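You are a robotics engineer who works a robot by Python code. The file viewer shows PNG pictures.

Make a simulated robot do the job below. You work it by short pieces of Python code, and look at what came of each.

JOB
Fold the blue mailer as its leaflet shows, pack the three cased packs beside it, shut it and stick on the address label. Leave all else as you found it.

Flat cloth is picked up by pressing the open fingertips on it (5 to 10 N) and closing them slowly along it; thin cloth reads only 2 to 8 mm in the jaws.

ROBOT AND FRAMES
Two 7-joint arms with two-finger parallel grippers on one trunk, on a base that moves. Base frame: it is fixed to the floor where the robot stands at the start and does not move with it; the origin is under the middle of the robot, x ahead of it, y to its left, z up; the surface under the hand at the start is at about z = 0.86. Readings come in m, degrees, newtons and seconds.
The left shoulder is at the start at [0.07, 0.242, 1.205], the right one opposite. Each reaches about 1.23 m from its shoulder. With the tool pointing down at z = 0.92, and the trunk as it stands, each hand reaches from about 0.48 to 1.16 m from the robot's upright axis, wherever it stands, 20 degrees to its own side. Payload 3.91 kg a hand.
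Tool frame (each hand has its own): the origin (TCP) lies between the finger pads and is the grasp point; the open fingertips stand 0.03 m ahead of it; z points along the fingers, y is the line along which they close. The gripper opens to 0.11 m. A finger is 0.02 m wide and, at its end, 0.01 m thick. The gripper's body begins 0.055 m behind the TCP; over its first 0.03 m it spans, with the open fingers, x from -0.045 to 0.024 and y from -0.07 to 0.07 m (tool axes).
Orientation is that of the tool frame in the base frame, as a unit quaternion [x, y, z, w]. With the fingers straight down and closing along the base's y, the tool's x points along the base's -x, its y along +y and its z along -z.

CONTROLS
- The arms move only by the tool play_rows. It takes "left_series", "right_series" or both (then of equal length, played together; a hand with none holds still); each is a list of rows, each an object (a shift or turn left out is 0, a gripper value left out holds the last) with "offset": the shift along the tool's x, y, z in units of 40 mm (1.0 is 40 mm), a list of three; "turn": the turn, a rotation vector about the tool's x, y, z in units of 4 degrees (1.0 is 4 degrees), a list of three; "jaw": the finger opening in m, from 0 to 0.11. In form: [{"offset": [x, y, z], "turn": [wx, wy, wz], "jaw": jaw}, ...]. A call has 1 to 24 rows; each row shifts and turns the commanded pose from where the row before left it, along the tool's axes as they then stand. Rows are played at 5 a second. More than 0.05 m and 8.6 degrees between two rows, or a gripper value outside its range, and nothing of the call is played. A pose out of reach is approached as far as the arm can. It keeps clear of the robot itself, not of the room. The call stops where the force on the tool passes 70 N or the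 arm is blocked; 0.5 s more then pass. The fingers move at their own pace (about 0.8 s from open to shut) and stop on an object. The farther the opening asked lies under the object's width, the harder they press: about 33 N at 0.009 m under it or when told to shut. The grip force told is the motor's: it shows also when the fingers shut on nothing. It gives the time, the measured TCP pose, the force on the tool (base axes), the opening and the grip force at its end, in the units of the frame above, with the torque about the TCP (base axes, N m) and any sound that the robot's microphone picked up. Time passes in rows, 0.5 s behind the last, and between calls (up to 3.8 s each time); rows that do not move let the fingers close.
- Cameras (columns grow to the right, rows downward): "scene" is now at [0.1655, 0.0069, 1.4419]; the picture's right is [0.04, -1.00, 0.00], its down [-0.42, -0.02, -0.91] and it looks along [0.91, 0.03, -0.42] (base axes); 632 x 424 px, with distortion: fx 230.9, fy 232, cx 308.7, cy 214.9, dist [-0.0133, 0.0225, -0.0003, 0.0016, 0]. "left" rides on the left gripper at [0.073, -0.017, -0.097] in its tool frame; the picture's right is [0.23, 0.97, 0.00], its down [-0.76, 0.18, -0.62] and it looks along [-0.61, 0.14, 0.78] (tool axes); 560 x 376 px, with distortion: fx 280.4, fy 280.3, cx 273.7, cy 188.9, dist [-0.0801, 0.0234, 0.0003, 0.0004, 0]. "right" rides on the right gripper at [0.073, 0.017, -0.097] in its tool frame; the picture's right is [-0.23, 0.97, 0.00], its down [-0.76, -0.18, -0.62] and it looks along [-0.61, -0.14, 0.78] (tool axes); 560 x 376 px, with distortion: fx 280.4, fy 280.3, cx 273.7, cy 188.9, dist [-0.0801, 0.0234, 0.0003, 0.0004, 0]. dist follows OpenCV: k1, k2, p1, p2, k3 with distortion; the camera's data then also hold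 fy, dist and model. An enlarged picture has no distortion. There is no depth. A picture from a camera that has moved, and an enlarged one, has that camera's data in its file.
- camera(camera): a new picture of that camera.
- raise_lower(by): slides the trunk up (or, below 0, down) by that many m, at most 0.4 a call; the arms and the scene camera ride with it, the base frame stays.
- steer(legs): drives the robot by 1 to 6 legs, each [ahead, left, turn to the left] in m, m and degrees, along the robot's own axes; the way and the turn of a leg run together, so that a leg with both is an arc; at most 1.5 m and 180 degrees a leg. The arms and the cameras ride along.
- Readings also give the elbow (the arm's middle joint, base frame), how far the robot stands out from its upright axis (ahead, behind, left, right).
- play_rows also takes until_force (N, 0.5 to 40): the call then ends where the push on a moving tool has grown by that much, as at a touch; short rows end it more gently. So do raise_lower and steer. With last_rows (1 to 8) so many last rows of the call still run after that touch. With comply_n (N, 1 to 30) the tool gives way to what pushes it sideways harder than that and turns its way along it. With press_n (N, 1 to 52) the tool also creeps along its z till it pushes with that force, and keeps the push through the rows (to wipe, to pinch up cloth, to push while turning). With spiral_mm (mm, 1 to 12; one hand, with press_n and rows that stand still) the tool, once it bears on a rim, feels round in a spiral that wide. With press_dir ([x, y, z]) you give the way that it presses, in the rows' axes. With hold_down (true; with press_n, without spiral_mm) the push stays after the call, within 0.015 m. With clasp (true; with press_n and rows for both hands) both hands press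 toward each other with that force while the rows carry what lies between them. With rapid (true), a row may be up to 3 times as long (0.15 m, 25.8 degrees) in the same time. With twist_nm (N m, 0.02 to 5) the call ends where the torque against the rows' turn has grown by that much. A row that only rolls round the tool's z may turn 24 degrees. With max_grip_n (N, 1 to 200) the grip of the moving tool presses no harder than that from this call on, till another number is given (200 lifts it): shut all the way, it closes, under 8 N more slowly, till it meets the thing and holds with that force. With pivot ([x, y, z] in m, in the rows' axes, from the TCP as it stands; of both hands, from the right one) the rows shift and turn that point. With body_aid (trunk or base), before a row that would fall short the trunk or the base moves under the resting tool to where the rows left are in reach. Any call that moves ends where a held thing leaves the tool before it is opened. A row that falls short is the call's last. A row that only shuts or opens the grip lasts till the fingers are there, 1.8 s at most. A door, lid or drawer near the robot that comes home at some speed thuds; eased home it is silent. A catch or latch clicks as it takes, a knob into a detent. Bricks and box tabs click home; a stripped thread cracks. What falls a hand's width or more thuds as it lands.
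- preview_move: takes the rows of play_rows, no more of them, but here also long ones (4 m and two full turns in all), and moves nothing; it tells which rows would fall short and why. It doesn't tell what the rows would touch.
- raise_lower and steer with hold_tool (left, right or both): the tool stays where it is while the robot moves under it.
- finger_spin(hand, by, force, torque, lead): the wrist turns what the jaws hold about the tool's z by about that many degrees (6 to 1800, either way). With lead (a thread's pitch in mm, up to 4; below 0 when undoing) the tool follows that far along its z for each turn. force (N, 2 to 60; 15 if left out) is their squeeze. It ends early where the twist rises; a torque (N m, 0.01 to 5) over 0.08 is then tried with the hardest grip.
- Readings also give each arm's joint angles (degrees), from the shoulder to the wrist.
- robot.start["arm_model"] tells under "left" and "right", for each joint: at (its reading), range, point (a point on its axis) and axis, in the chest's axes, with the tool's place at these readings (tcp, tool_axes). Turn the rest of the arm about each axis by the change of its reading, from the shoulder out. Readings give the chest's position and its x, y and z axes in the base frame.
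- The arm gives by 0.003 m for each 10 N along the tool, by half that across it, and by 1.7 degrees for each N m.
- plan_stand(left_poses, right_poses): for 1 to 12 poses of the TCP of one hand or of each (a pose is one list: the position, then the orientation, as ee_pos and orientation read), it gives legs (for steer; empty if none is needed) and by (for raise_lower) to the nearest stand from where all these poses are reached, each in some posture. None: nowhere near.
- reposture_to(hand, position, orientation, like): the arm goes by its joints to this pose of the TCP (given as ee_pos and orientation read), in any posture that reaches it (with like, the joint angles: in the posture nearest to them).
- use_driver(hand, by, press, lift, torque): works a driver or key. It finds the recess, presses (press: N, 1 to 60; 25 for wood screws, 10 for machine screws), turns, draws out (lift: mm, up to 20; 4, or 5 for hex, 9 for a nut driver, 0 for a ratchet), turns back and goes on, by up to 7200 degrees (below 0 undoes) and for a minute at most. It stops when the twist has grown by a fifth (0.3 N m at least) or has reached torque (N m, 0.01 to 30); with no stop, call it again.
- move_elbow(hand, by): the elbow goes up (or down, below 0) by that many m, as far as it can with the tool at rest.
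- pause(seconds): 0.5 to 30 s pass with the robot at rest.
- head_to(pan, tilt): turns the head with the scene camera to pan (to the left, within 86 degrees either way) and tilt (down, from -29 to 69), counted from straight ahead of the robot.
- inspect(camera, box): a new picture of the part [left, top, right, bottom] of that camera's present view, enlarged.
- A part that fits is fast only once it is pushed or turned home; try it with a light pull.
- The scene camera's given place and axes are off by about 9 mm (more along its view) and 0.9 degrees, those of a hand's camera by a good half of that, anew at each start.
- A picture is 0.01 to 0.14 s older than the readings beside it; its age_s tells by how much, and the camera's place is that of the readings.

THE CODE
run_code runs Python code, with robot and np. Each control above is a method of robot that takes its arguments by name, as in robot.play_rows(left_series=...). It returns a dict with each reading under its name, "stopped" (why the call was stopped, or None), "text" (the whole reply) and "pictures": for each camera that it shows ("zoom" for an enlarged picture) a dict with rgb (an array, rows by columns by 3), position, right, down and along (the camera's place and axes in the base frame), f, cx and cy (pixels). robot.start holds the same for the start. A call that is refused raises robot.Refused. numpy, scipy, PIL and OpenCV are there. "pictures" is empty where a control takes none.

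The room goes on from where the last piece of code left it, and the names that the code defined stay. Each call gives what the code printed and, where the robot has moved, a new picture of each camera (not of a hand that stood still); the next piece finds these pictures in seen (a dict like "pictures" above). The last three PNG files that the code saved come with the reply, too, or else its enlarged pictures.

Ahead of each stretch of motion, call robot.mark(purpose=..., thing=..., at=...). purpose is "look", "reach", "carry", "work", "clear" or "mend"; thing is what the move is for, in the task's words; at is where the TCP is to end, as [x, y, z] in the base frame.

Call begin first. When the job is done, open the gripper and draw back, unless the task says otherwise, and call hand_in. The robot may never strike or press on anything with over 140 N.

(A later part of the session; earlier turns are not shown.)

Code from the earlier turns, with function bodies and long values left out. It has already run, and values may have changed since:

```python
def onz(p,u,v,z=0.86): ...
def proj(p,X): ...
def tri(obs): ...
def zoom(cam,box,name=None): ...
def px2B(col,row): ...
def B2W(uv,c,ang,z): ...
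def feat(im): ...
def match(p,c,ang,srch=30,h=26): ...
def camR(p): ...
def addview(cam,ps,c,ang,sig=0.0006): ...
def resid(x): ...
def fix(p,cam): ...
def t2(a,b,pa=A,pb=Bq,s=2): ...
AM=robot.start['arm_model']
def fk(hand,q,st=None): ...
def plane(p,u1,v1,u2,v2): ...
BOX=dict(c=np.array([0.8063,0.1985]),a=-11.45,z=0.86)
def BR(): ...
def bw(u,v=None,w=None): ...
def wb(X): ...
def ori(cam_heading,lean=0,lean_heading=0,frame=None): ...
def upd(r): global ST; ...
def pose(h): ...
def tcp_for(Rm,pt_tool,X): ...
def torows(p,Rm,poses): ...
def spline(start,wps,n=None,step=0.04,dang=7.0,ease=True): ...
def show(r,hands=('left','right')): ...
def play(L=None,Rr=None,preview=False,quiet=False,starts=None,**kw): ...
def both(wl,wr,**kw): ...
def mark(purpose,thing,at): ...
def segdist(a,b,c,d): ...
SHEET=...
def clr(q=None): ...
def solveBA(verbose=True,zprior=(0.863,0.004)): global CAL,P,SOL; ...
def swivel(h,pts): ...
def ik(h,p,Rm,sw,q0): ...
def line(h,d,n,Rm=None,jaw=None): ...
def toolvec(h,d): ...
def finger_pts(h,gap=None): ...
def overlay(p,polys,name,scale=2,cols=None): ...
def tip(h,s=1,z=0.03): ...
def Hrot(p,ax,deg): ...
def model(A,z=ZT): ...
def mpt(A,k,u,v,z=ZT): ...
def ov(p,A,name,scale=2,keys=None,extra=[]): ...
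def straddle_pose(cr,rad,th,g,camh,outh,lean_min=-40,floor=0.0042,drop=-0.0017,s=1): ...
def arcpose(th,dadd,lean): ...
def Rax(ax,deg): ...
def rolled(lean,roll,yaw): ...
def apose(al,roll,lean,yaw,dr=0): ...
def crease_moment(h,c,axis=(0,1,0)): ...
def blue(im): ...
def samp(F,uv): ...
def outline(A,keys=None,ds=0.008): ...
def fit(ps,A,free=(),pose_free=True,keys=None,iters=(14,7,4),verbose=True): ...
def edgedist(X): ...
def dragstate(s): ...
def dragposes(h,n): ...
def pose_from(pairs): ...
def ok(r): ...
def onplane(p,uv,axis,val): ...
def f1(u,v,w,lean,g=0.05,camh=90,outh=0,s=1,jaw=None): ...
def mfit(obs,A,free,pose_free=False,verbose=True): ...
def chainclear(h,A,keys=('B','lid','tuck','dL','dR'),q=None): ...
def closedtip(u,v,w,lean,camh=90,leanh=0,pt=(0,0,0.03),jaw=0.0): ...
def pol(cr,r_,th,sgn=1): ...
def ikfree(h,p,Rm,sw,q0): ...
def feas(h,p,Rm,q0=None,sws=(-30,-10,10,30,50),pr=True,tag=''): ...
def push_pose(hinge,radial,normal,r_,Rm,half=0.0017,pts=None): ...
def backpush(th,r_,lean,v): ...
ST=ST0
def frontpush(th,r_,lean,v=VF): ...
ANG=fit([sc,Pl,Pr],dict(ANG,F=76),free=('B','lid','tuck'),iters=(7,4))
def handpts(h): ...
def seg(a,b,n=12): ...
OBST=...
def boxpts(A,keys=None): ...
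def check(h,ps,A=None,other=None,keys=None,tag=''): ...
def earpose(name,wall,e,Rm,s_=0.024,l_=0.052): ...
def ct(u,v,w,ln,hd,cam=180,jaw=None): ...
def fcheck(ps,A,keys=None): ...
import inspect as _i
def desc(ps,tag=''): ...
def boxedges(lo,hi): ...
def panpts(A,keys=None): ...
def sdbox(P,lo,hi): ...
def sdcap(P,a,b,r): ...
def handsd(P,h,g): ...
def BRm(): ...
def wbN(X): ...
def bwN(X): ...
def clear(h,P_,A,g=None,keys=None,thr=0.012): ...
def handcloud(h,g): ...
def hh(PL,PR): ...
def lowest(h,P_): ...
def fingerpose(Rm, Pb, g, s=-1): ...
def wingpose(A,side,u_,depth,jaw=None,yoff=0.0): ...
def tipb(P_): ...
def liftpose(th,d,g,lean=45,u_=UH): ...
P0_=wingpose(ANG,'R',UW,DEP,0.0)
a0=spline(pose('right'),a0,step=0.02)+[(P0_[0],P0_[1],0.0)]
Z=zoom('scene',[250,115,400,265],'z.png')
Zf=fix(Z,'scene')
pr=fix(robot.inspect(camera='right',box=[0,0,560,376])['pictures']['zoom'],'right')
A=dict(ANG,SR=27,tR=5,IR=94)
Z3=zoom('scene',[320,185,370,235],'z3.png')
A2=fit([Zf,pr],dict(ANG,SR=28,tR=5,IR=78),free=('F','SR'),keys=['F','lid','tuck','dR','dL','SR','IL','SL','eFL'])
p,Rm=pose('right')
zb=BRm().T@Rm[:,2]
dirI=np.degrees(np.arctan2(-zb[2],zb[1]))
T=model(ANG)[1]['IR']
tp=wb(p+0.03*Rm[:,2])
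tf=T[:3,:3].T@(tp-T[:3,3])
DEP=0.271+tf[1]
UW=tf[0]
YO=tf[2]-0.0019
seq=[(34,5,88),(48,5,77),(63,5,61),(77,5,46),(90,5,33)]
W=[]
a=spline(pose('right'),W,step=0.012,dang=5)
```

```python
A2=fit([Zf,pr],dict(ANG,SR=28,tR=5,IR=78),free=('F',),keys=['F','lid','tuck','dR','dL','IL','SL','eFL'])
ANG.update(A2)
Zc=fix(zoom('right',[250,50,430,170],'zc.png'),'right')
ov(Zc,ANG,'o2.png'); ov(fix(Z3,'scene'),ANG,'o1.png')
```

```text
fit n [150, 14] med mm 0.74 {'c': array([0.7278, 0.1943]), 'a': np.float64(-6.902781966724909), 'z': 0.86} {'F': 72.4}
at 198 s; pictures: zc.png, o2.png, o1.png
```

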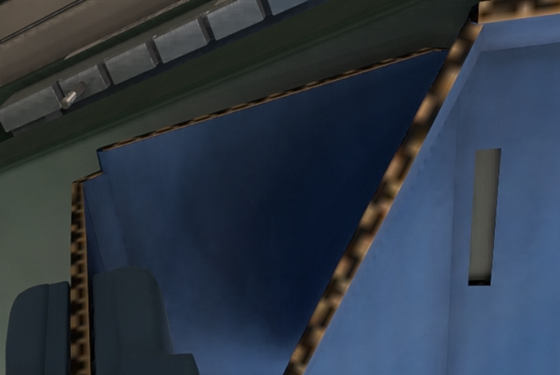

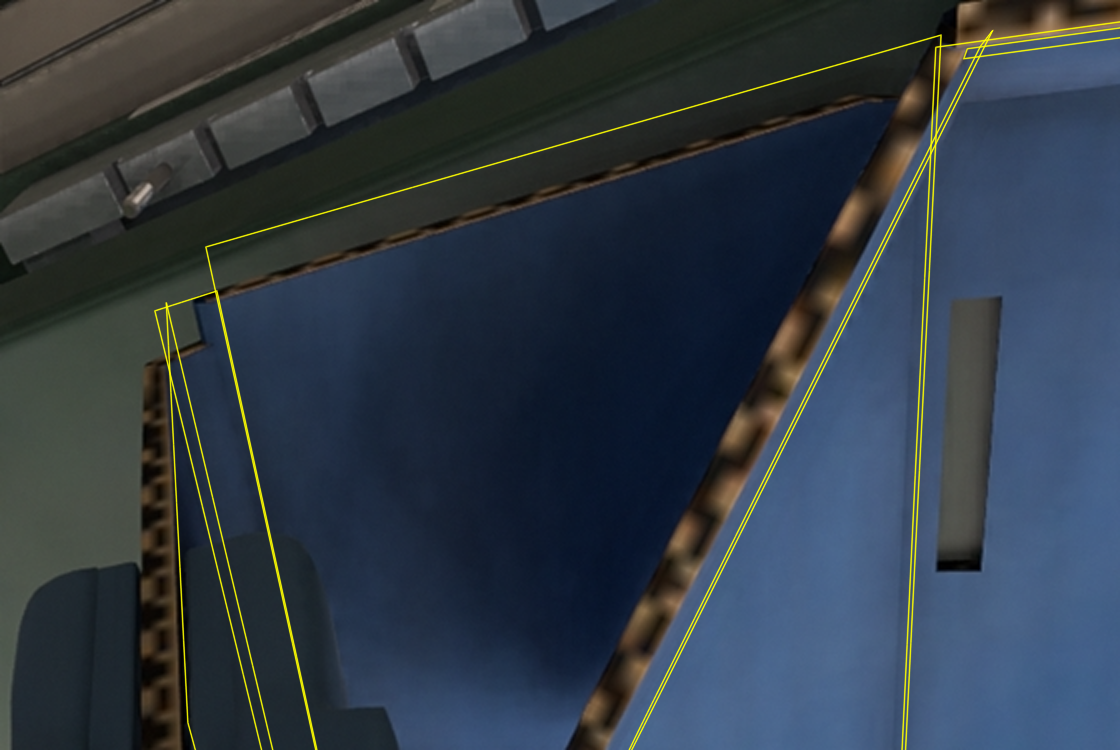

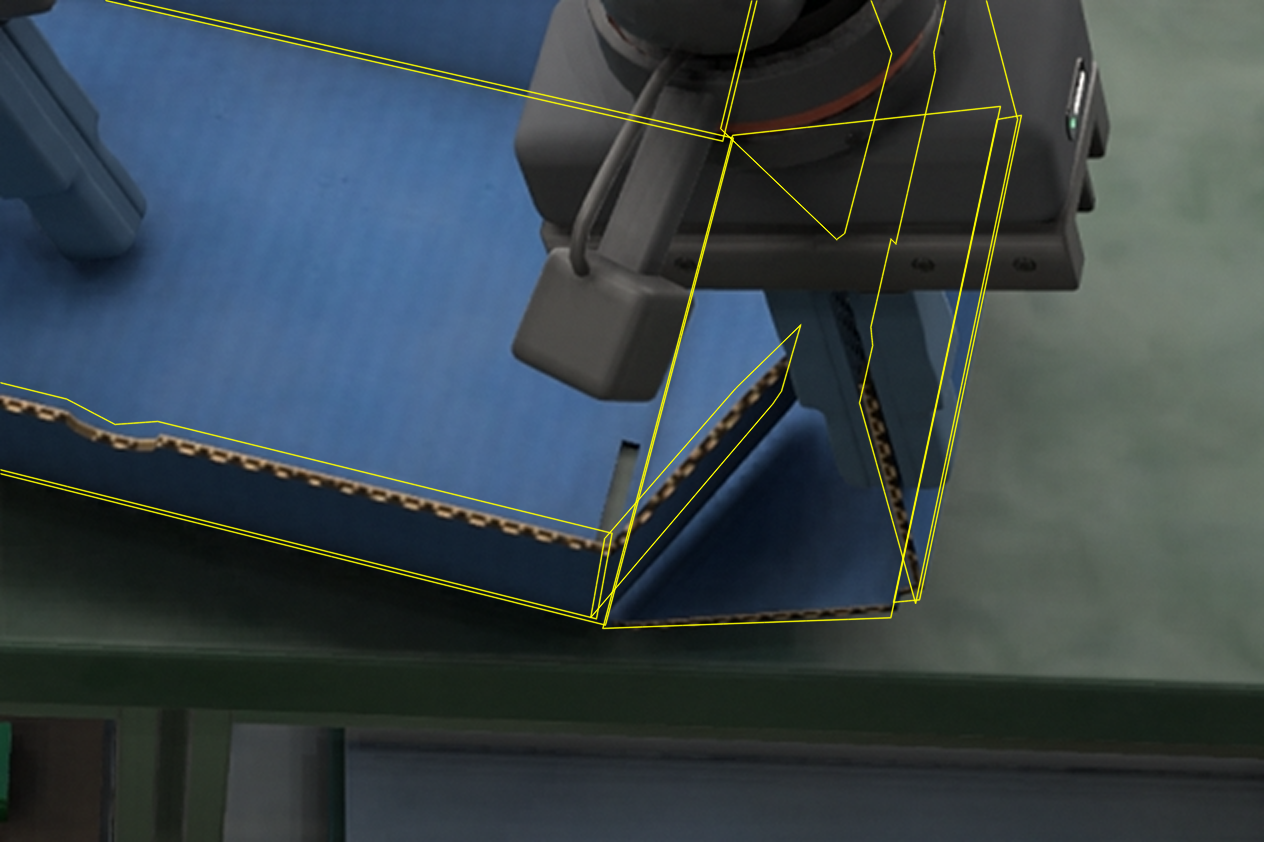

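```python
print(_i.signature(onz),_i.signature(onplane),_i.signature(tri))
for nm,(c_,r_) in dict(f1=(807,202),f2=(802,283),b1=(794,390),b2=(792,437)).items():
    print(nm,np.round(wb(onz(pr,c_/2,r_/2,0.8635)),4))
for nm,(c_,r_) in dict(f1=(976,298),f2=(959,568),crease1=(915,200),crease2=(897,700),wall=(1050,93)).items():
    print(nm,np.round(wb(onz(Zc,c_/2,r_/2,0.8635)),4))
Z3f=fix(Z3,'scene')
print('scene slot',np.round(wb(onz(Z3f,630/2,441/2,0.8635)),4))
for nm,(a_,b_) in dict(Stop=((200,302),(895,604)),Ihinge=((152,364),(919,588))).items():
    try: print(nm,np.round(wb(tri([(Zc,a_[0]/2,a_[1]/2),(Z3f,b_[0]/2,b_[1]/2)])[0]),4))
    except Exception as e: print('E',e)
```

```text
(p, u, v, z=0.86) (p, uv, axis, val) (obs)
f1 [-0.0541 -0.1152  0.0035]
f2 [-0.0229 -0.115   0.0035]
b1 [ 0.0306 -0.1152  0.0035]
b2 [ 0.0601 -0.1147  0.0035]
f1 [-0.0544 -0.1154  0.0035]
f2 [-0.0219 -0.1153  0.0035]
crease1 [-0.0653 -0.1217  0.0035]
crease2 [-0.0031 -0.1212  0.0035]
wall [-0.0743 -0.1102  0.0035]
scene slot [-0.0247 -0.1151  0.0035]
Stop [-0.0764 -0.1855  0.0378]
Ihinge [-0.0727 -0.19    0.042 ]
at 198 s; pictures: none, as the robot has not moved
```

```python
BOX['c']=BOX['c']+BRm()[:2,0]*0.0015
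ANG.update(SR=29,tR=14,IR=dirI-43,F=70)
T=model(ANG)[1]['IR']
p,Rm=pose('right')
tp=wb(p+0.03*Rm[:,2]); tf=T[:3,:3].T@(tp-T[:3,3]); print('tip in flat',np.round(tf,4))
DEP=0.271+tf[1]; UW=tf[0]; YO=tf[2]-0.0019
seq=[(35,14,78),(48,12,70),(63,9,57),(77,6,45),(89,3,36)]
W=[]
for s_,t_,i_ in seq:
    P_=wingpose(dict(ANG,SR=s_,tR=t_,IR=i_),'R',UW,DEP,0.0,yoff=YO)
    ex=0.0008*min(1,(s_-28)/30)*BRm()@np.array([0,-np.cos(np.radians(s_)),np.sin(np.radians(s_))])
    W.append((P_[0]+ex,P_[1],0.0))
    print(tipb(W[-1]),{k:v for k,v in clear('right',W[-1],dict(ANG,SR=s_,tR=t_,IR=i_,eFR=max(65,s_)),g=0.003).items() if not k.endswith('/IR')},hh(pose('left'),W[-1]))
a=spline(pose('right'),W,step=0.012,dang=5)
assert abs(DEP-0.0344)<0.004 and abs(YO)<0.003
mark('work','right side wall (fold up)',W[-1][0])
r=play(Rr=a,until_force=11)
Z=zoom('scene',[250,115,400,265],'z.png'); Zf=fix(Z,'scene')
Z3=zoom('scene',[310,175,370,235],'z3.png')
```

```text
tip in flat [-0.0645 -0.2353  0.0009]
[-0.064 -0.165  0.078] {'f+/eFR': np.float64(5.0)} 78
[-0.064 -0.151  0.09 ] {'f+/eFR': np.float64(2.6)} 62
[-0.064 -0.135  0.102] {} 60
[-0.064 -0.117  0.109] {} 52
[-0.064 -0.101  0.111] {} 40
t 202.8 stopped: None
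  left TCP(box) [-0.0027  0.0418  0.0346] z [-0.0213 -0.5335 -0.8455] F(box) [ 0.4  0.3 10.6] gap 0.0 grip 25.5 q [73.2, 37.0, -111.3, 86.3, 111.6, -39.0, -68.0] elb [0.4693, 0.661, 1.3333]
  right TCP(box) [-0.0647 -0.086   0.1323] z [-0.0013 -0.6173 -0.7868] F(box) [-1.5 -1.8 -3.9] gap 0.0025 grip 13.7 q [88.5, 8.2, -125.1, 90.9, -92.2, 92.6, -89.1] elb [0.5772, -0.1668, 1.4405]
  > right joints allow a turn about the tool's z of: [260.0, -80.0]
  > stops so far: 2, the hardest at 138 N
at 203 s; pictures: scene, right, z.png, z3.png
```

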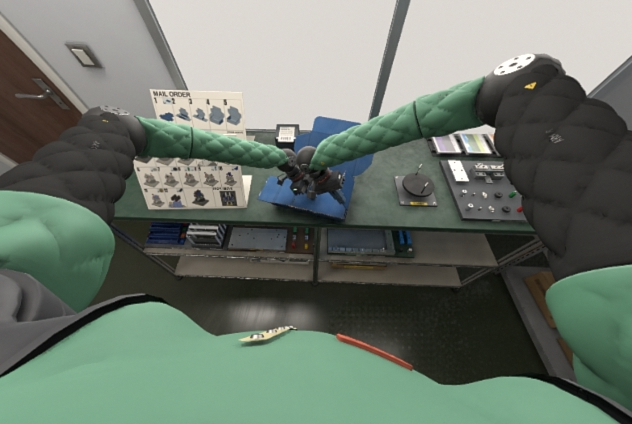

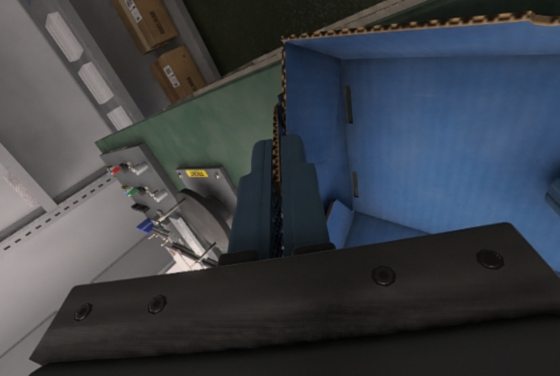

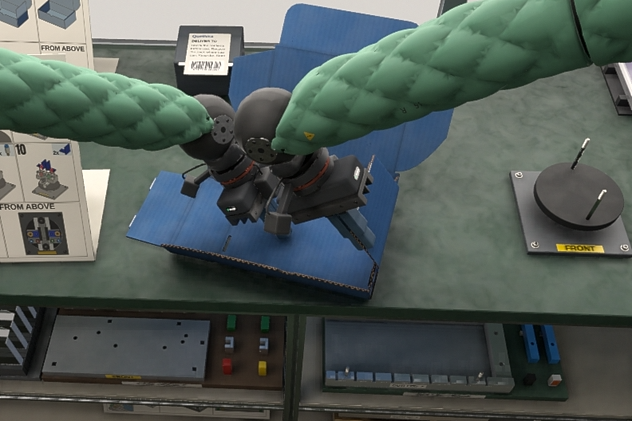

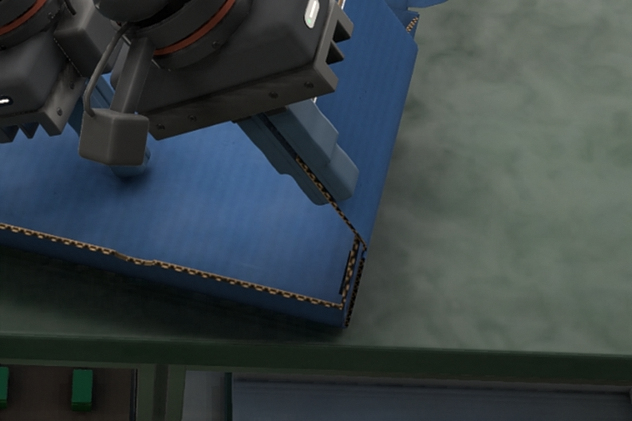

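```python
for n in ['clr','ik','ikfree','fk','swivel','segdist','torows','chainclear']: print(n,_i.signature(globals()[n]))
print(SHEET); print({k:np.shape(v) for k,v in OBST.items()})
for k,v in OBST.items(): print(k,np.round(np.min(v,0),3),np.round(np.max(v,0),3))
print(ST.keys() if hasattr(ST,'keys') else type(ST))
o=fk('left',r['left']['joint_angles'] if 'left' in r and 'joint_angles' in r['left'] else [73.2,37,-111.3,86.3,111.6,-39,-68]) 
print([np.shape(x) for x in o]); print(np.round(o[-1],3))
print(clr())
o=feas('left',*pose('left')); print(o)
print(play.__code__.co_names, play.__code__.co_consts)
ANG.update(SR=89,tR=3,IR=36,eFR=89,eBR=89)
A2=fit([Zf],dict(ANG,F=67,B=57),free=('F','B'),keys=['F','lid','tuck','dR','dL','IL','SL','eFL']); ANG.update(A2); ov(Zf,ANG,'o1.png')
```

```text
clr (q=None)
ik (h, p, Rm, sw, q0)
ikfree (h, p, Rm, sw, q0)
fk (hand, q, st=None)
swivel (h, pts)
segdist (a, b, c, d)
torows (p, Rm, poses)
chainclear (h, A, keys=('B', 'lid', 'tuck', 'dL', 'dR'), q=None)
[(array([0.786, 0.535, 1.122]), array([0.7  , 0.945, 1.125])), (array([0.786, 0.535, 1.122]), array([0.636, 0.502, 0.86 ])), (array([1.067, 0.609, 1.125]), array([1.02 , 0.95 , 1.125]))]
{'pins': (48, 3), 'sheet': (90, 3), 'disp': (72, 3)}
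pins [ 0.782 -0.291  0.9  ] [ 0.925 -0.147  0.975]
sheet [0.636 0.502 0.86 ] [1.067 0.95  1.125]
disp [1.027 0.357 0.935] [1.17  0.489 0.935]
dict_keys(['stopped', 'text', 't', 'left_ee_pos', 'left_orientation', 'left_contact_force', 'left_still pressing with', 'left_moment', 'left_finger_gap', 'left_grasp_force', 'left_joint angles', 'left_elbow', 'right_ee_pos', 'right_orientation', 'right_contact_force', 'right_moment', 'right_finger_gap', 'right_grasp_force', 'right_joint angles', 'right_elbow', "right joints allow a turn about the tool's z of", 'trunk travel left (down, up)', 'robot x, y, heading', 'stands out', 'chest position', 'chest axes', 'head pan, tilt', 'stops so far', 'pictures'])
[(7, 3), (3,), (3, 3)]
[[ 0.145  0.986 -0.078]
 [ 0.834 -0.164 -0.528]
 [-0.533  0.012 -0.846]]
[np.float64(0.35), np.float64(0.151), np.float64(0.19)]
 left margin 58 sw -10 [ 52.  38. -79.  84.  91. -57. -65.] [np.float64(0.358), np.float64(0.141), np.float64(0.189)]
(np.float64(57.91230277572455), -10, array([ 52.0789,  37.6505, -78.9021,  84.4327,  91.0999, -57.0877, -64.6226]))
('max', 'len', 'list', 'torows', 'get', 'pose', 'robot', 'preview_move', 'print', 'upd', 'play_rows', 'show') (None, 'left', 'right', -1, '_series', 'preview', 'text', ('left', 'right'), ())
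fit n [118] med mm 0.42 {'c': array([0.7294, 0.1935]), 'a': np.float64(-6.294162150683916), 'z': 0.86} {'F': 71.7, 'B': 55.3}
at 203 s; pictures: o1.png
```

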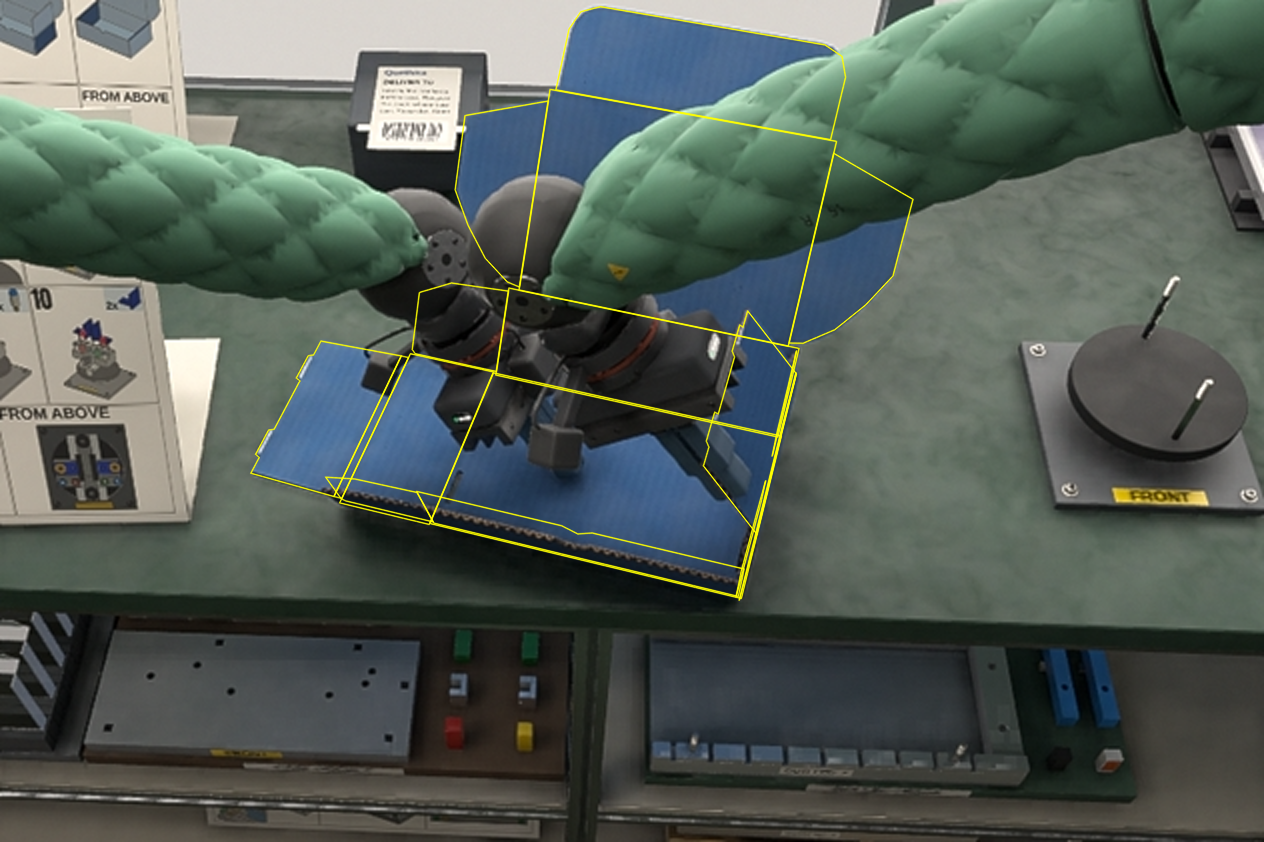

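```python
ANG.update(F=65)
a_,b_,c_=SHEET[0][0],SHEET[0][1],SHEET[1][1]
SP=np.array([a_+s*(b_-a_)+t*(c_-a_) for s in np.linspace(0,1,42) for t in np.linspace(0,1,40)])
def sheetclear(h,P_):
    g=P_[2] if len(P_)>2 and P_[2] is not None else 0
    return round(min(v.min() for v in handsd((SP-P_[0])@P_[1],h,g).values())*1000)
def curq(h): return np.array(ST[h+'_joint angles'],float)
def armq(h,P_,q0=None,sw=None):
    q0=curq(h) if q0 is None else q0
    if sw is None: sw=swivel(h,fk(h,curq(h))[0])
    o=ik(h,P_[0],P_[1],sw,q0)
    return o[0] if isinstance(o,tuple) else o
def foreclear(h,q,pts,rad=0.068):
    J=fk(h,q)[0]
    return round(float(sdcap(pts,J[3],J[5],rad).min())*1000)
def margin(h,q):
    rg=np.array(AM[h]['range']); return round(float(np.min(np.minimum(q-rg[:,0],rg[:,1]-q))))
def report(h,ps,As,tag='',skip=(),other=None):
    q=None
    for i,(P_,A) in enumerate(zip(ps,As)):
        q=armq(h,P_,q)
        allp=bwN(np.vstack(list(panpts(A,['lid','tuck','dL','dR']).values())))
        c={k:float(v) for k,v in clear(h,P_,A).items() if not any(k.endswith('/'+s) and k[0]=='f' for s in skip)}
        print(tag,i,tipb(P_),c,'sheet',sheetclear(h,P_),foreclear(h,q,SP),'lid-fore',foreclear(h,q,allp),'marg',margin(h,q),np.round(q).astype(int).tolist(),'' if other is None else (hh(P_,other) if h=='left' else hh(other,P_)))
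print(swivel('left',fk('left',curq('left'))[0]), np.round(fk('left',curq('left'))[0],3))
OLD=dict(c=BOX['c'].copy(),a=float(BOX['a']),z=0.86)
NEW=dict(c=np.array([0.738,0.065]),a=22.0,z=0.86)
T=model(ANG)[1]['IR']; p,Rm=pose('right'); tf=T[:3,:3].T@(wb(p+0.03*Rm[:,2])-T[:3,3]); print(np.round(tf,4))
BOX.update(NEW)
print('corner',edgedist(bw(-0.0735,0.271,0)),edgedist(bw(-0.08,0.121,0)))
AR=dict(ANG,SR=70,tR=4,IR=46,eFR=70,eBR=70)
PR_=wingpose(AR,'R',UW,DEP,0.0,yoff=YO)
report('right',[PR_],[AR],'R',skip=('IR',))
for camh in (90,180):
  EBL=[];As=[]
  for Bw,e,ln,hd in [(56,-14,40,80),(68,10,41,88),(78,32,41,98),(80,55,39,110),(78,72,36,120),(76,87,34,128),(73,105,33,134),(72,123,33,135)]:
    EBL.append(earpose('eBL',Bw,e,ori(camh,ln,hd),0.026,0.055)); As.append(dict(AR,B=Bw,eBL=e))
  report('left',EBL,As,'B%d'%camh,skip=('eBL',),other=PR_)
BOX.update(OLD)
```

```text
15.63987093316083 [[0.044 0.277 1.476]
 [0.044 0.364 1.476]
 [0.168 0.462 1.439]
 [0.472 0.663 1.332]
 [0.577 0.575 1.24 ]
 [0.74  0.336 1.062]
 [0.736 0.307 1.016]]
[-0.066  -0.2332 -0.0002]
corner -0.028975904226317992 0.0016086040768034362
R 0 [-0.064 -0.131  0.108] {} sheet 451 451 lid-fore 220 marg 21 [90, 29, -126, 99, -116, 79, -121] 
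B90 0 [0.116 0.167 0.009] {} sheet 38 26 lid-fore 73 marg 38 [70, 40, -109, 82, 120, -28, -54] 233
B90 1 [0.094 0.178 0.024] {} sheet 56 47 lid-fore 90 marg 37 [71, 44, -110, 90, 106, -21, -41] 230
B90 2 [0.069 0.172 0.031] {} sheet 100 87 lid-fore 90 marg 36 [71, 44, -111, 96, 70, -17, -8] 215
B90 3 [0.052 0.158 0.033] {} sheet 133 132 lid-fore 91 marg 33 [73, 43, -114, 101, 37, -24, 23] 194
B90 4 [0.045 0.145 0.036] {} sheet 162 160 lid-fore 96 marg 31 [74, 40, -116, 103, 31, -33, 30] 172
B90 5 [0.04  0.132 0.039] {} sheet 186 179 lid-fore 107 marg 30 [76, 37, -117, 103, 30, -40, 32] 147
B90 6 [0.033 0.114 0.043] {} sheet 213 194 lid-fore 124 marg 30 [77, 34, -117, 103, 30, -46, 34] 116
B90 7 [0.041 0.098 0.042] {} sheet 223 194 lid-fore 120 marg 30 [77, 32, -117, 101, 31, -46, 33] 101
B180 0 [0.118 0.175 0.007] {} sheet 30 20 lid-fore 80 marg 39 [70, 41, -108, 82, 121, -28, 36] 246
B180 1 [0.094 0.177 0.024] {} sheet 57 48 lid-fore 89 marg 37 [71, 44, -110, 90, 106, -21, 49] 229
B180 2 [0.07  0.171 0.031] {'body/dL': 10.6} sheet 105 87 lid-fore 89 marg 36 [71, 44, -111, 96, 70, -17, 82] 209
B180 3 [0.053 0.157 0.033] {} sheet 147 131 lid-fore 90 marg 33 [73, 43, -114, 101, 38, -24, 113] 185
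B180 4 [0.046 0.144 0.036] {} sheet 179 159 lid-fore 95 marg 31 [74, 40, -116, 102, 31, -33, 120] 164
B180 5 [0.044 0.13  0.038] {} sheet 205 176 lid-fore 102 marg 30 [76, 37, -117, 103, 31, -40, 122] 143
B180 6 [0.032 0.112 0.044] {} sheet 237 195 lid-fore 125 marg 29 [77, 34, -118, 103, 30, -46, 124] 114
B180 7 [0.039 0.096 0.043] {} sheet 249 195 lid-fore 121 marg 30 [77, 32, -117, 101, 31, -46, 124] 99
at 203 s; pictures: none, as the robot has not moved
```

```python
NEW=dict(c=np.array([0.7405,0.05]),a=22.0,z=0.86)
def sm(x): x=np.clip(x,0,1); return x*x*(3-2*x)
N=14; LL=[];RR=[]
tl0=tip('left',0); print(tl0)
p0,R0=pose('right')
PRn=wingpose(dict(ANG),'R',UW,DEP,0.0,yoff=YO); dp0=p0-PRn[0]; print(np.round(dp0,4))
for i in range(1,N+1):
    s=i/N; f=sm((s-0.12)/0.88); g=sm(s/0.35)
    BOX.update(c=OLD['c']+(NEW['c']-OLD['c'])*f,a=OLD['a']+(NEW['a']-OLD['a'])*f)
    A=dict(ANG,SR=89-19*g,tR=3+g,IR=36+10*g,eFR=89-19*g,eBR=89-19*g)
    P_=wingpose(A,'R',UW,DEP,0.0,yoff=YO); P_=(P_[0]+dp0*(1-g),P_[1],0.0); RR.append(P_)
    k=sm(s)
    L_=ct(tl0[0]+0.045*k,tl0[1]+(0.22-tl0[1])*sm(0.1+0.9*s),tl0[2]+0.045*np.sin(min(1,s/0.4)*np.pi/2),32+2*k,90,cam=90,jaw=0.0); LL.append(L_)
    print(i,np.round(BOX['c'],3),round(BOX['a'],1),tipb(L_),clear('left',L_,A),hh(L_,P_),sheetclear('left',L_),foreclear('left',armq('left',L_),SP))
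BOX.update(OLD)
pv=play(L=LL,Rr=RR,preview=True)
```

```text
[-0.0032  0.0265  0.0092]
[-0.0015 -0.0019 -0.0011]
1 [0.729 0.194] -6.3 [-0.003  0.04   0.022] {} 49 100 74
2 [0.729 0.193] -6.2 [-0.001  0.052  0.033] {} 65 91 69
3 [0.73  0.189] -5.4 [0.002 0.067 0.043] {} 85 83 64
4 [0.73 0.18] -3.7 [0.006 0.083 0.05 ] {} 107 76 61
5 [0.731 0.168] -1.2 [0.01  0.101 0.054] {} 125 72 59
6 [0.733 0.153] 1.7 [0.015 0.119 0.054] {} 142 69 58
7 [0.734 0.136] 5.0 [0.019 0.138 0.054] {} 160 68 59
8 [0.735 0.119] 8.4 [0.024 0.156 0.054] {} 178 68 64
9 [0.736 0.102] 11.8 [0.029 0.173 0.054] {} 195 71 70
10 [0.738 0.086] 15.0 [0.033 0.188 0.054] {} 210 78 79
11 [0.739 0.071] 17.8 [0.037 0.201 0.054] {} 222 86 88
12 [0.74 0.06] 20.0 [0.039 0.211 0.054] {} 231 95 97
13 [0.74  0.053] 21.5 [0.041 0.218 0.054] {} 237 101 103
14 [0.74 0.05] 22.0 [0.042 0.22  0.054] {} 239 103 105
preview 14 every row is in reach
at 203 s; pictures: scene
```

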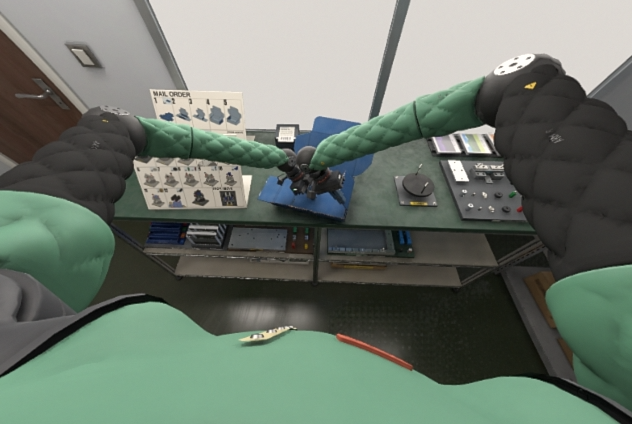

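```python
mark('carry','mailer (slide it right, left wing over the edge)',RR[-1][0])
r=play(L=LL,Rr=RR,max_grip_n=28)
BOX.update(NEW); ANG.update(SR=70,tR=4,IR=46,eFR=70,eBR=70)
Z=zoom('scene',[270,115,420,265],'z.png'); Zf=fix(Z,'scene'); ov(Zf,ANG,'o1.png')
```

```text
t 206.6 stopped: None
  left TCP(box) [-0.0517  0.088   0.0763] z [ 0.2617 -0.4921 -0.8302] F(box) [ 0.3 -0.3 -0.1] gap 0.0 grip 25.9 q [81.7, 45.9, -122.0, 103.1, 78.4, -21.2, -8.5] elb [0.427, 0.7285, 1.4008]
  right TCP(box) [ 0.0249 -0.2751  0.1356] z [ 0.2358 -0.4409 -0.866 ] F(box) [0.4 0.  0.3] gap 0.0024 grip 33.7 q [91.0, 30.6, -126.4, 101.4, -116.3, 79.3, -121.0] elb [0.5226, -0.3704, 1.4607]
  > left joints allow a turn about the tool's z of: [180.0, -190.0]
  > right joints allow a turn about the tool's z of: [330.0, -50.0]
  > stops so far: 2, the hardest at 138 N
at 207 s; pictures: scene, right, left, z.png, o1.png
```

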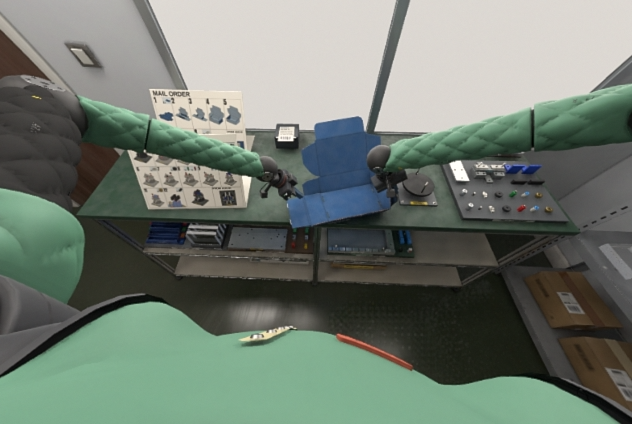

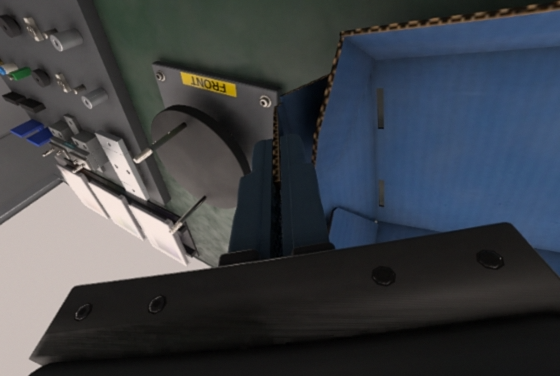

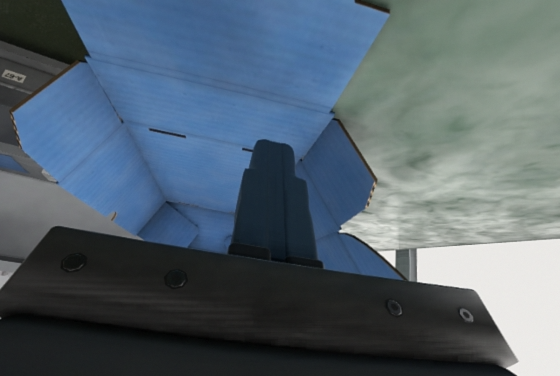

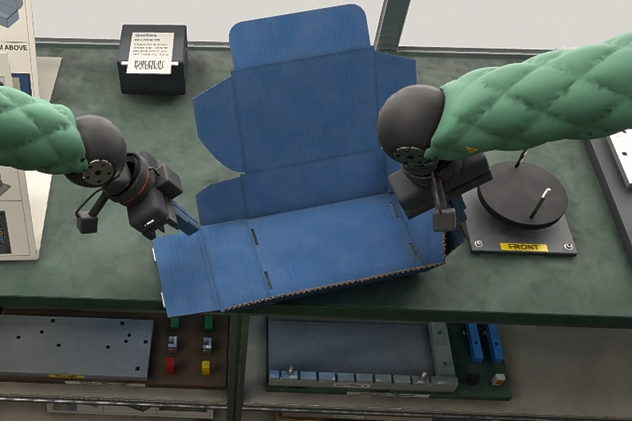

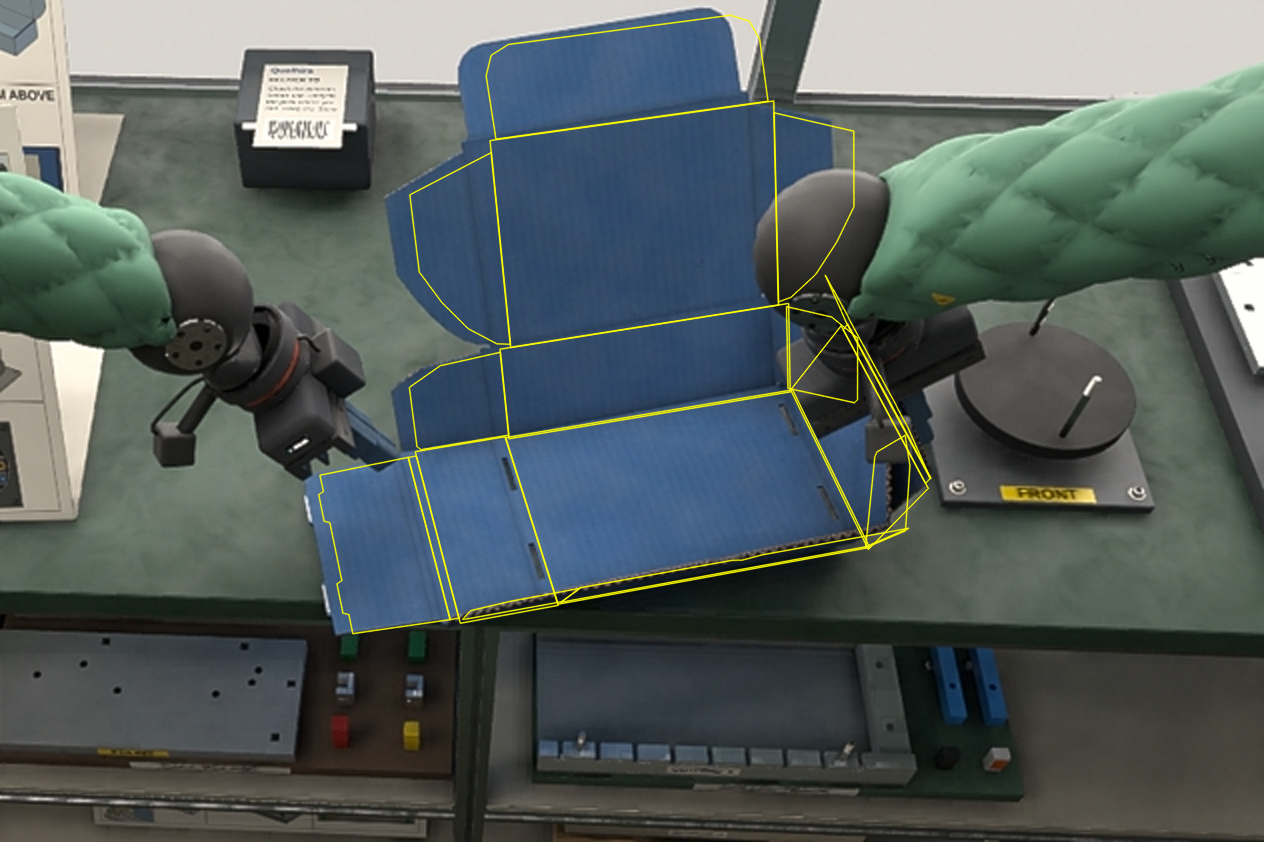

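```python
BOX['c']=BOX['c']+BRm()[:2,1]*0.014
pl=fix(robot.inspect(camera='left',box=[0,0,560,376])['pictures']['zoom'],'left')
pr=fix(robot.inspect(camera='right',box=[0,0,560,376])['pictures']['zoom'],'right')
ANG.update(SR=57,IR=59,eFR=66,eBR=64,F=68,B=57)
A2=fit([Zf,pl],ANG,free=('F','B'),keys=['lid','tuck','dL','IL','SL','eFL','eBL']); ANG.update(A2); ov(Zf,ANG,'o1.png'); ov(pl,ANG,'o2.png'); ov(pr,ANG,'o3.png')
T=model(ANG)[1]['IR']; p,Rm=pose('right'); tf=T[:3,:3].T@(wb(p+0.03*Rm[:,2])-T[:3,3]); print(np.round(tf,4), tip('right',0), tipb(wingpose(ANG,'R',UW,DEP,0.0,yoff=YO)))
```

```text
fit n [117, 48] med mm 0.79 {'c': array([0.7431, 0.0644]), 'a': np.float64(23.938375896169358), 'z': 0.86} {'F': 58.0, 'B': 56.9}
[-0.0777 -0.2465  0.0006] [-0.0777 -0.1417  0.1096] [-0.064 -0.147  0.1  ]
at 207 s; pictures: o1.png, o2.png, o3.png
```

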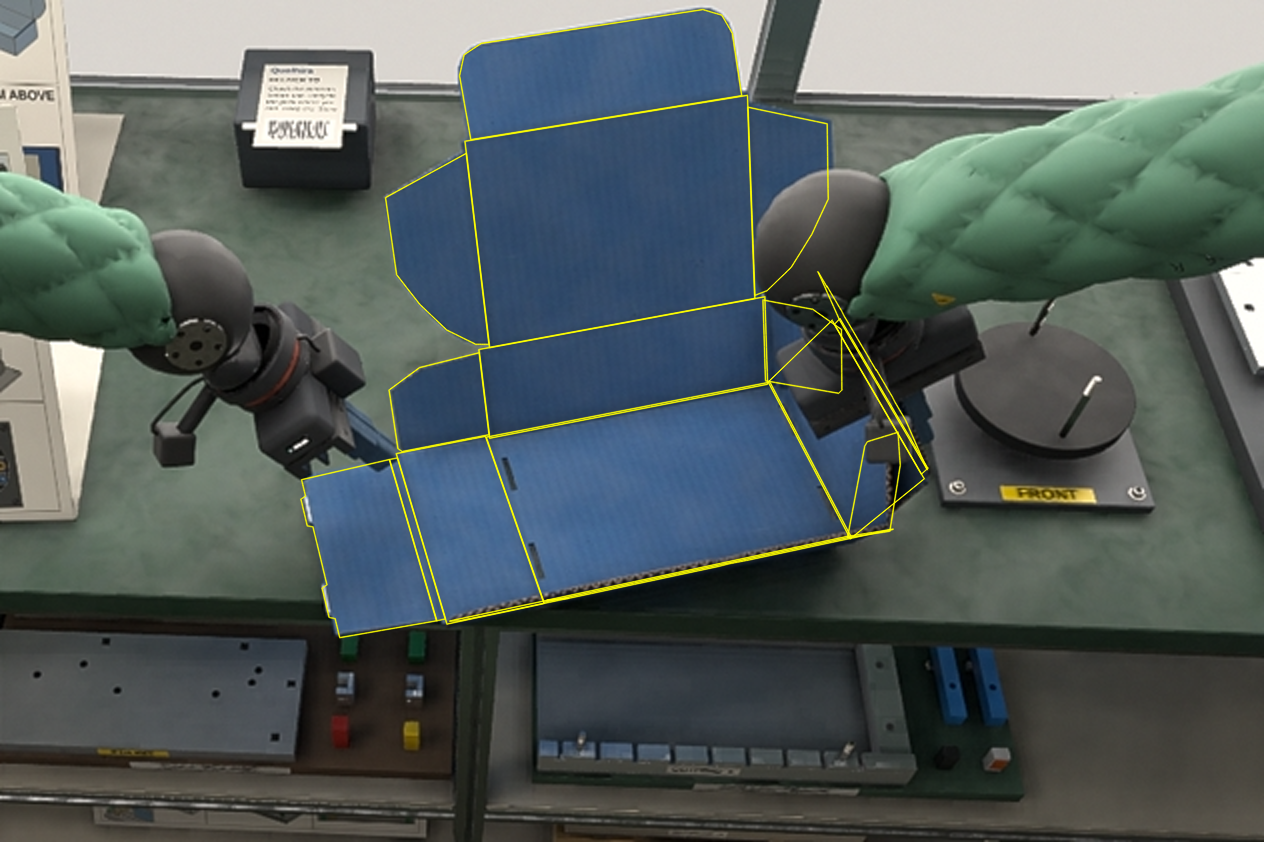

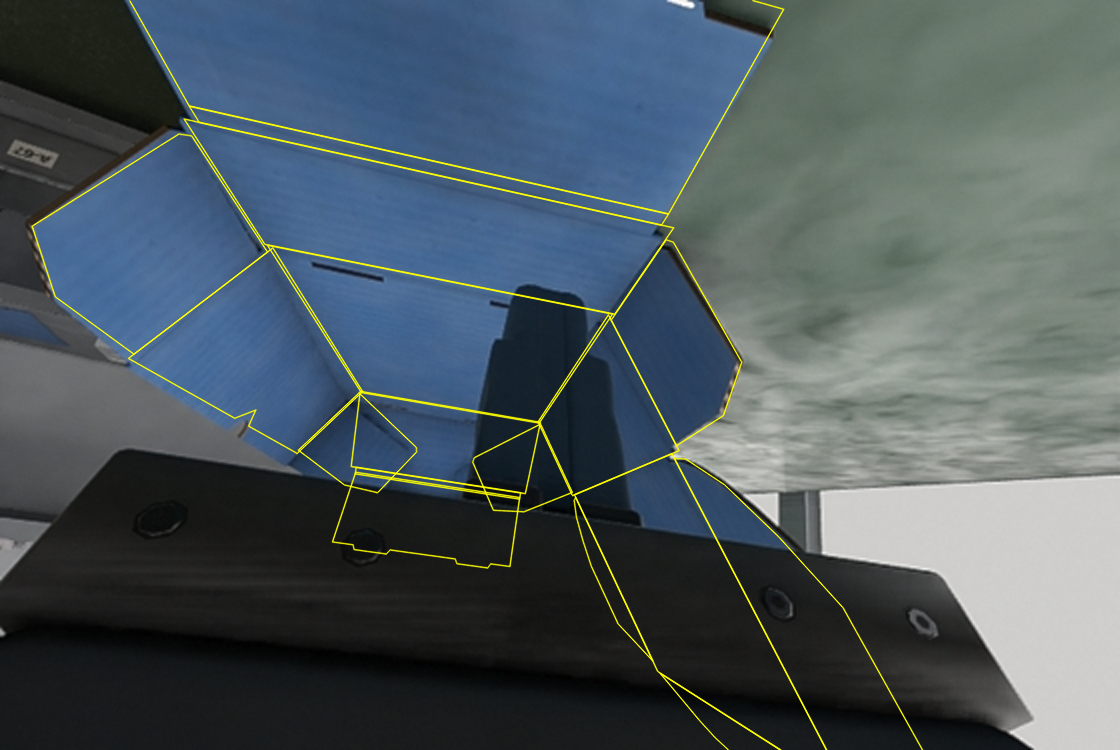

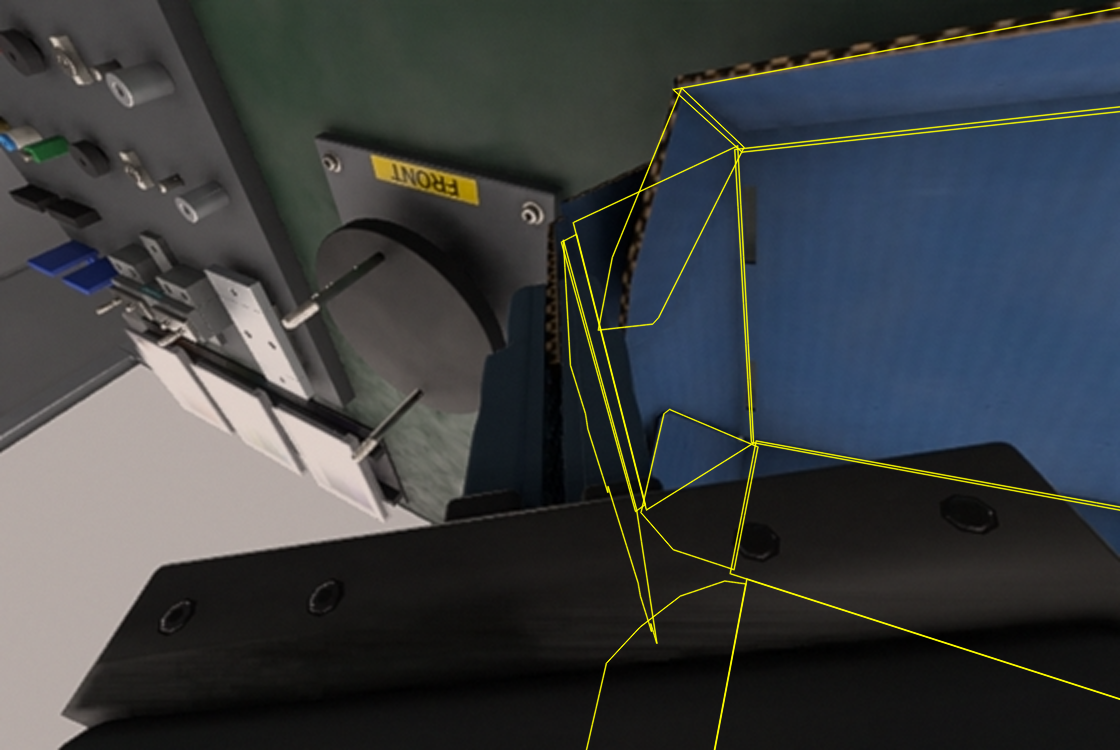

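```python
ANG.update(F=63)
cl=lambda u,v,w,ln,hd: ct(u,v,w,ln,hd,cam=90,jaw=0.0)
W=[cl(0.08,0.216,0.037,35,90),cl(0.118,0.212,0.027,35,90),cl(0.127,0.192,0.024,36,90),cl(0.123,0.176,0.023,36,90)]
b=spline(pose('left'),W,step=0.022)
report('left',b,[ANG]*len(b),'in')
a=line('right',np.array([0,0,-0.008]),len(b))
mark('reach','back left ear',b[-1][0])
r=play(L=b,Rr=a,max_grip_n=33)
Z=zoom('scene',[270,115,420,265],'z.png'); Zf=fix(Z,'scene')
pl=fix(robot.inspect(camera='left',box=[0,0,560,376])['pictures']['zoom'],'left')
A2=fit([Zf],ANG,free=('B',),keys=['lid','tuck','dL','dR','IL','SL','eBL']); ANG.update(A2); ov(Zf,ANG,'o1.png'); ov(pl,ANG,'o2.png')
print(tip('right',0), tipb(wingpose(ANG,'R',UW,DEP,0.0,yoff=YO)))
```

```text
in 0 [0.05  0.212 0.047] {} sheet 92 94 lid-fore 151 marg 26 [80, 46, -121, 101, 83, -21, -14] 
in 1 [0.07  0.216 0.04 ] {} sheet 74 75 lid-fore 143 marg 27 [80, 46, -120, 98, 87, -20, -18] 
in 2 [0.09  0.216 0.034] {} sheet 60 58 lid-fore 132 marg 28 [79, 45, -119, 95, 93, -20, -24] 
in 3 [0.111 0.214 0.029] {} sheet 49 41 lid-fore 120 marg 28 [78, 44, -119, 92, 99, -21, -30] 
in 4 [0.126 0.201 0.025] {'f-/eBL': 10.7} sheet 47 35 lid-fore 104 marg 29 [78, 43, -118, 89, 104, -20, -35] 
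in 5 [0.126 0.185 0.023] {'f-/eBL': 0.9} sheet 55 43 lid-fore 89 marg 29 [78, 41, -118, 88, 104, -20, -34] 
in 6 [0.123 0.176 0.023] {'f+/eBL': 9.1, 'f-/eBL': -3.2} sheet 63 49 lid-fore 83 marg 28 [78, 40, -119, 88, 103, -20, -33] 
t 208.6 stopped: None
  left TCP(box) [0.1232 0.1925 0.0453] z [ 0.0002 -0.5873 -0.8094] F(box) [ 0.2 -0.2 -0.1] gap 0.0 grip 26.2 q [76.8, 41.2, -116.8, 88.9, 98.6, -20.3, -29.4] elb [0.4557, 0.6978, 1.3634]
  right TCP(box) [-0.0765 -0.126   0.1278] z [-0.017  -0.4996 -0.8661] F(box) [-0.  -0.5 -0.3] gap 0.0024 grip 32.3 q [90.2, 30.3, -126.6, 100.7, -117.0, 78.8, -120.6] elb [0.525, -0.3679, 1.4571]
  > left joints allow a turn about the tool's z of: [140.0, -250.0]
  > right joints allow a turn about the tool's z of: [330.0, -50.0]
  > stops so far: 2, the hardest at 138 N
fit n [122] med mm 0.49 {'c': array([0.7382, 0.063 ]), 'a': np.float64(22.328412935086675), 'z': 0.86} {'B': 54.5}
[-0.0679 -0.1436  0.1018] [-0.064 -0.147  0.1  ]
at 209 s; pictures: scene, right, left, z.png, o1.png, o2.png
```

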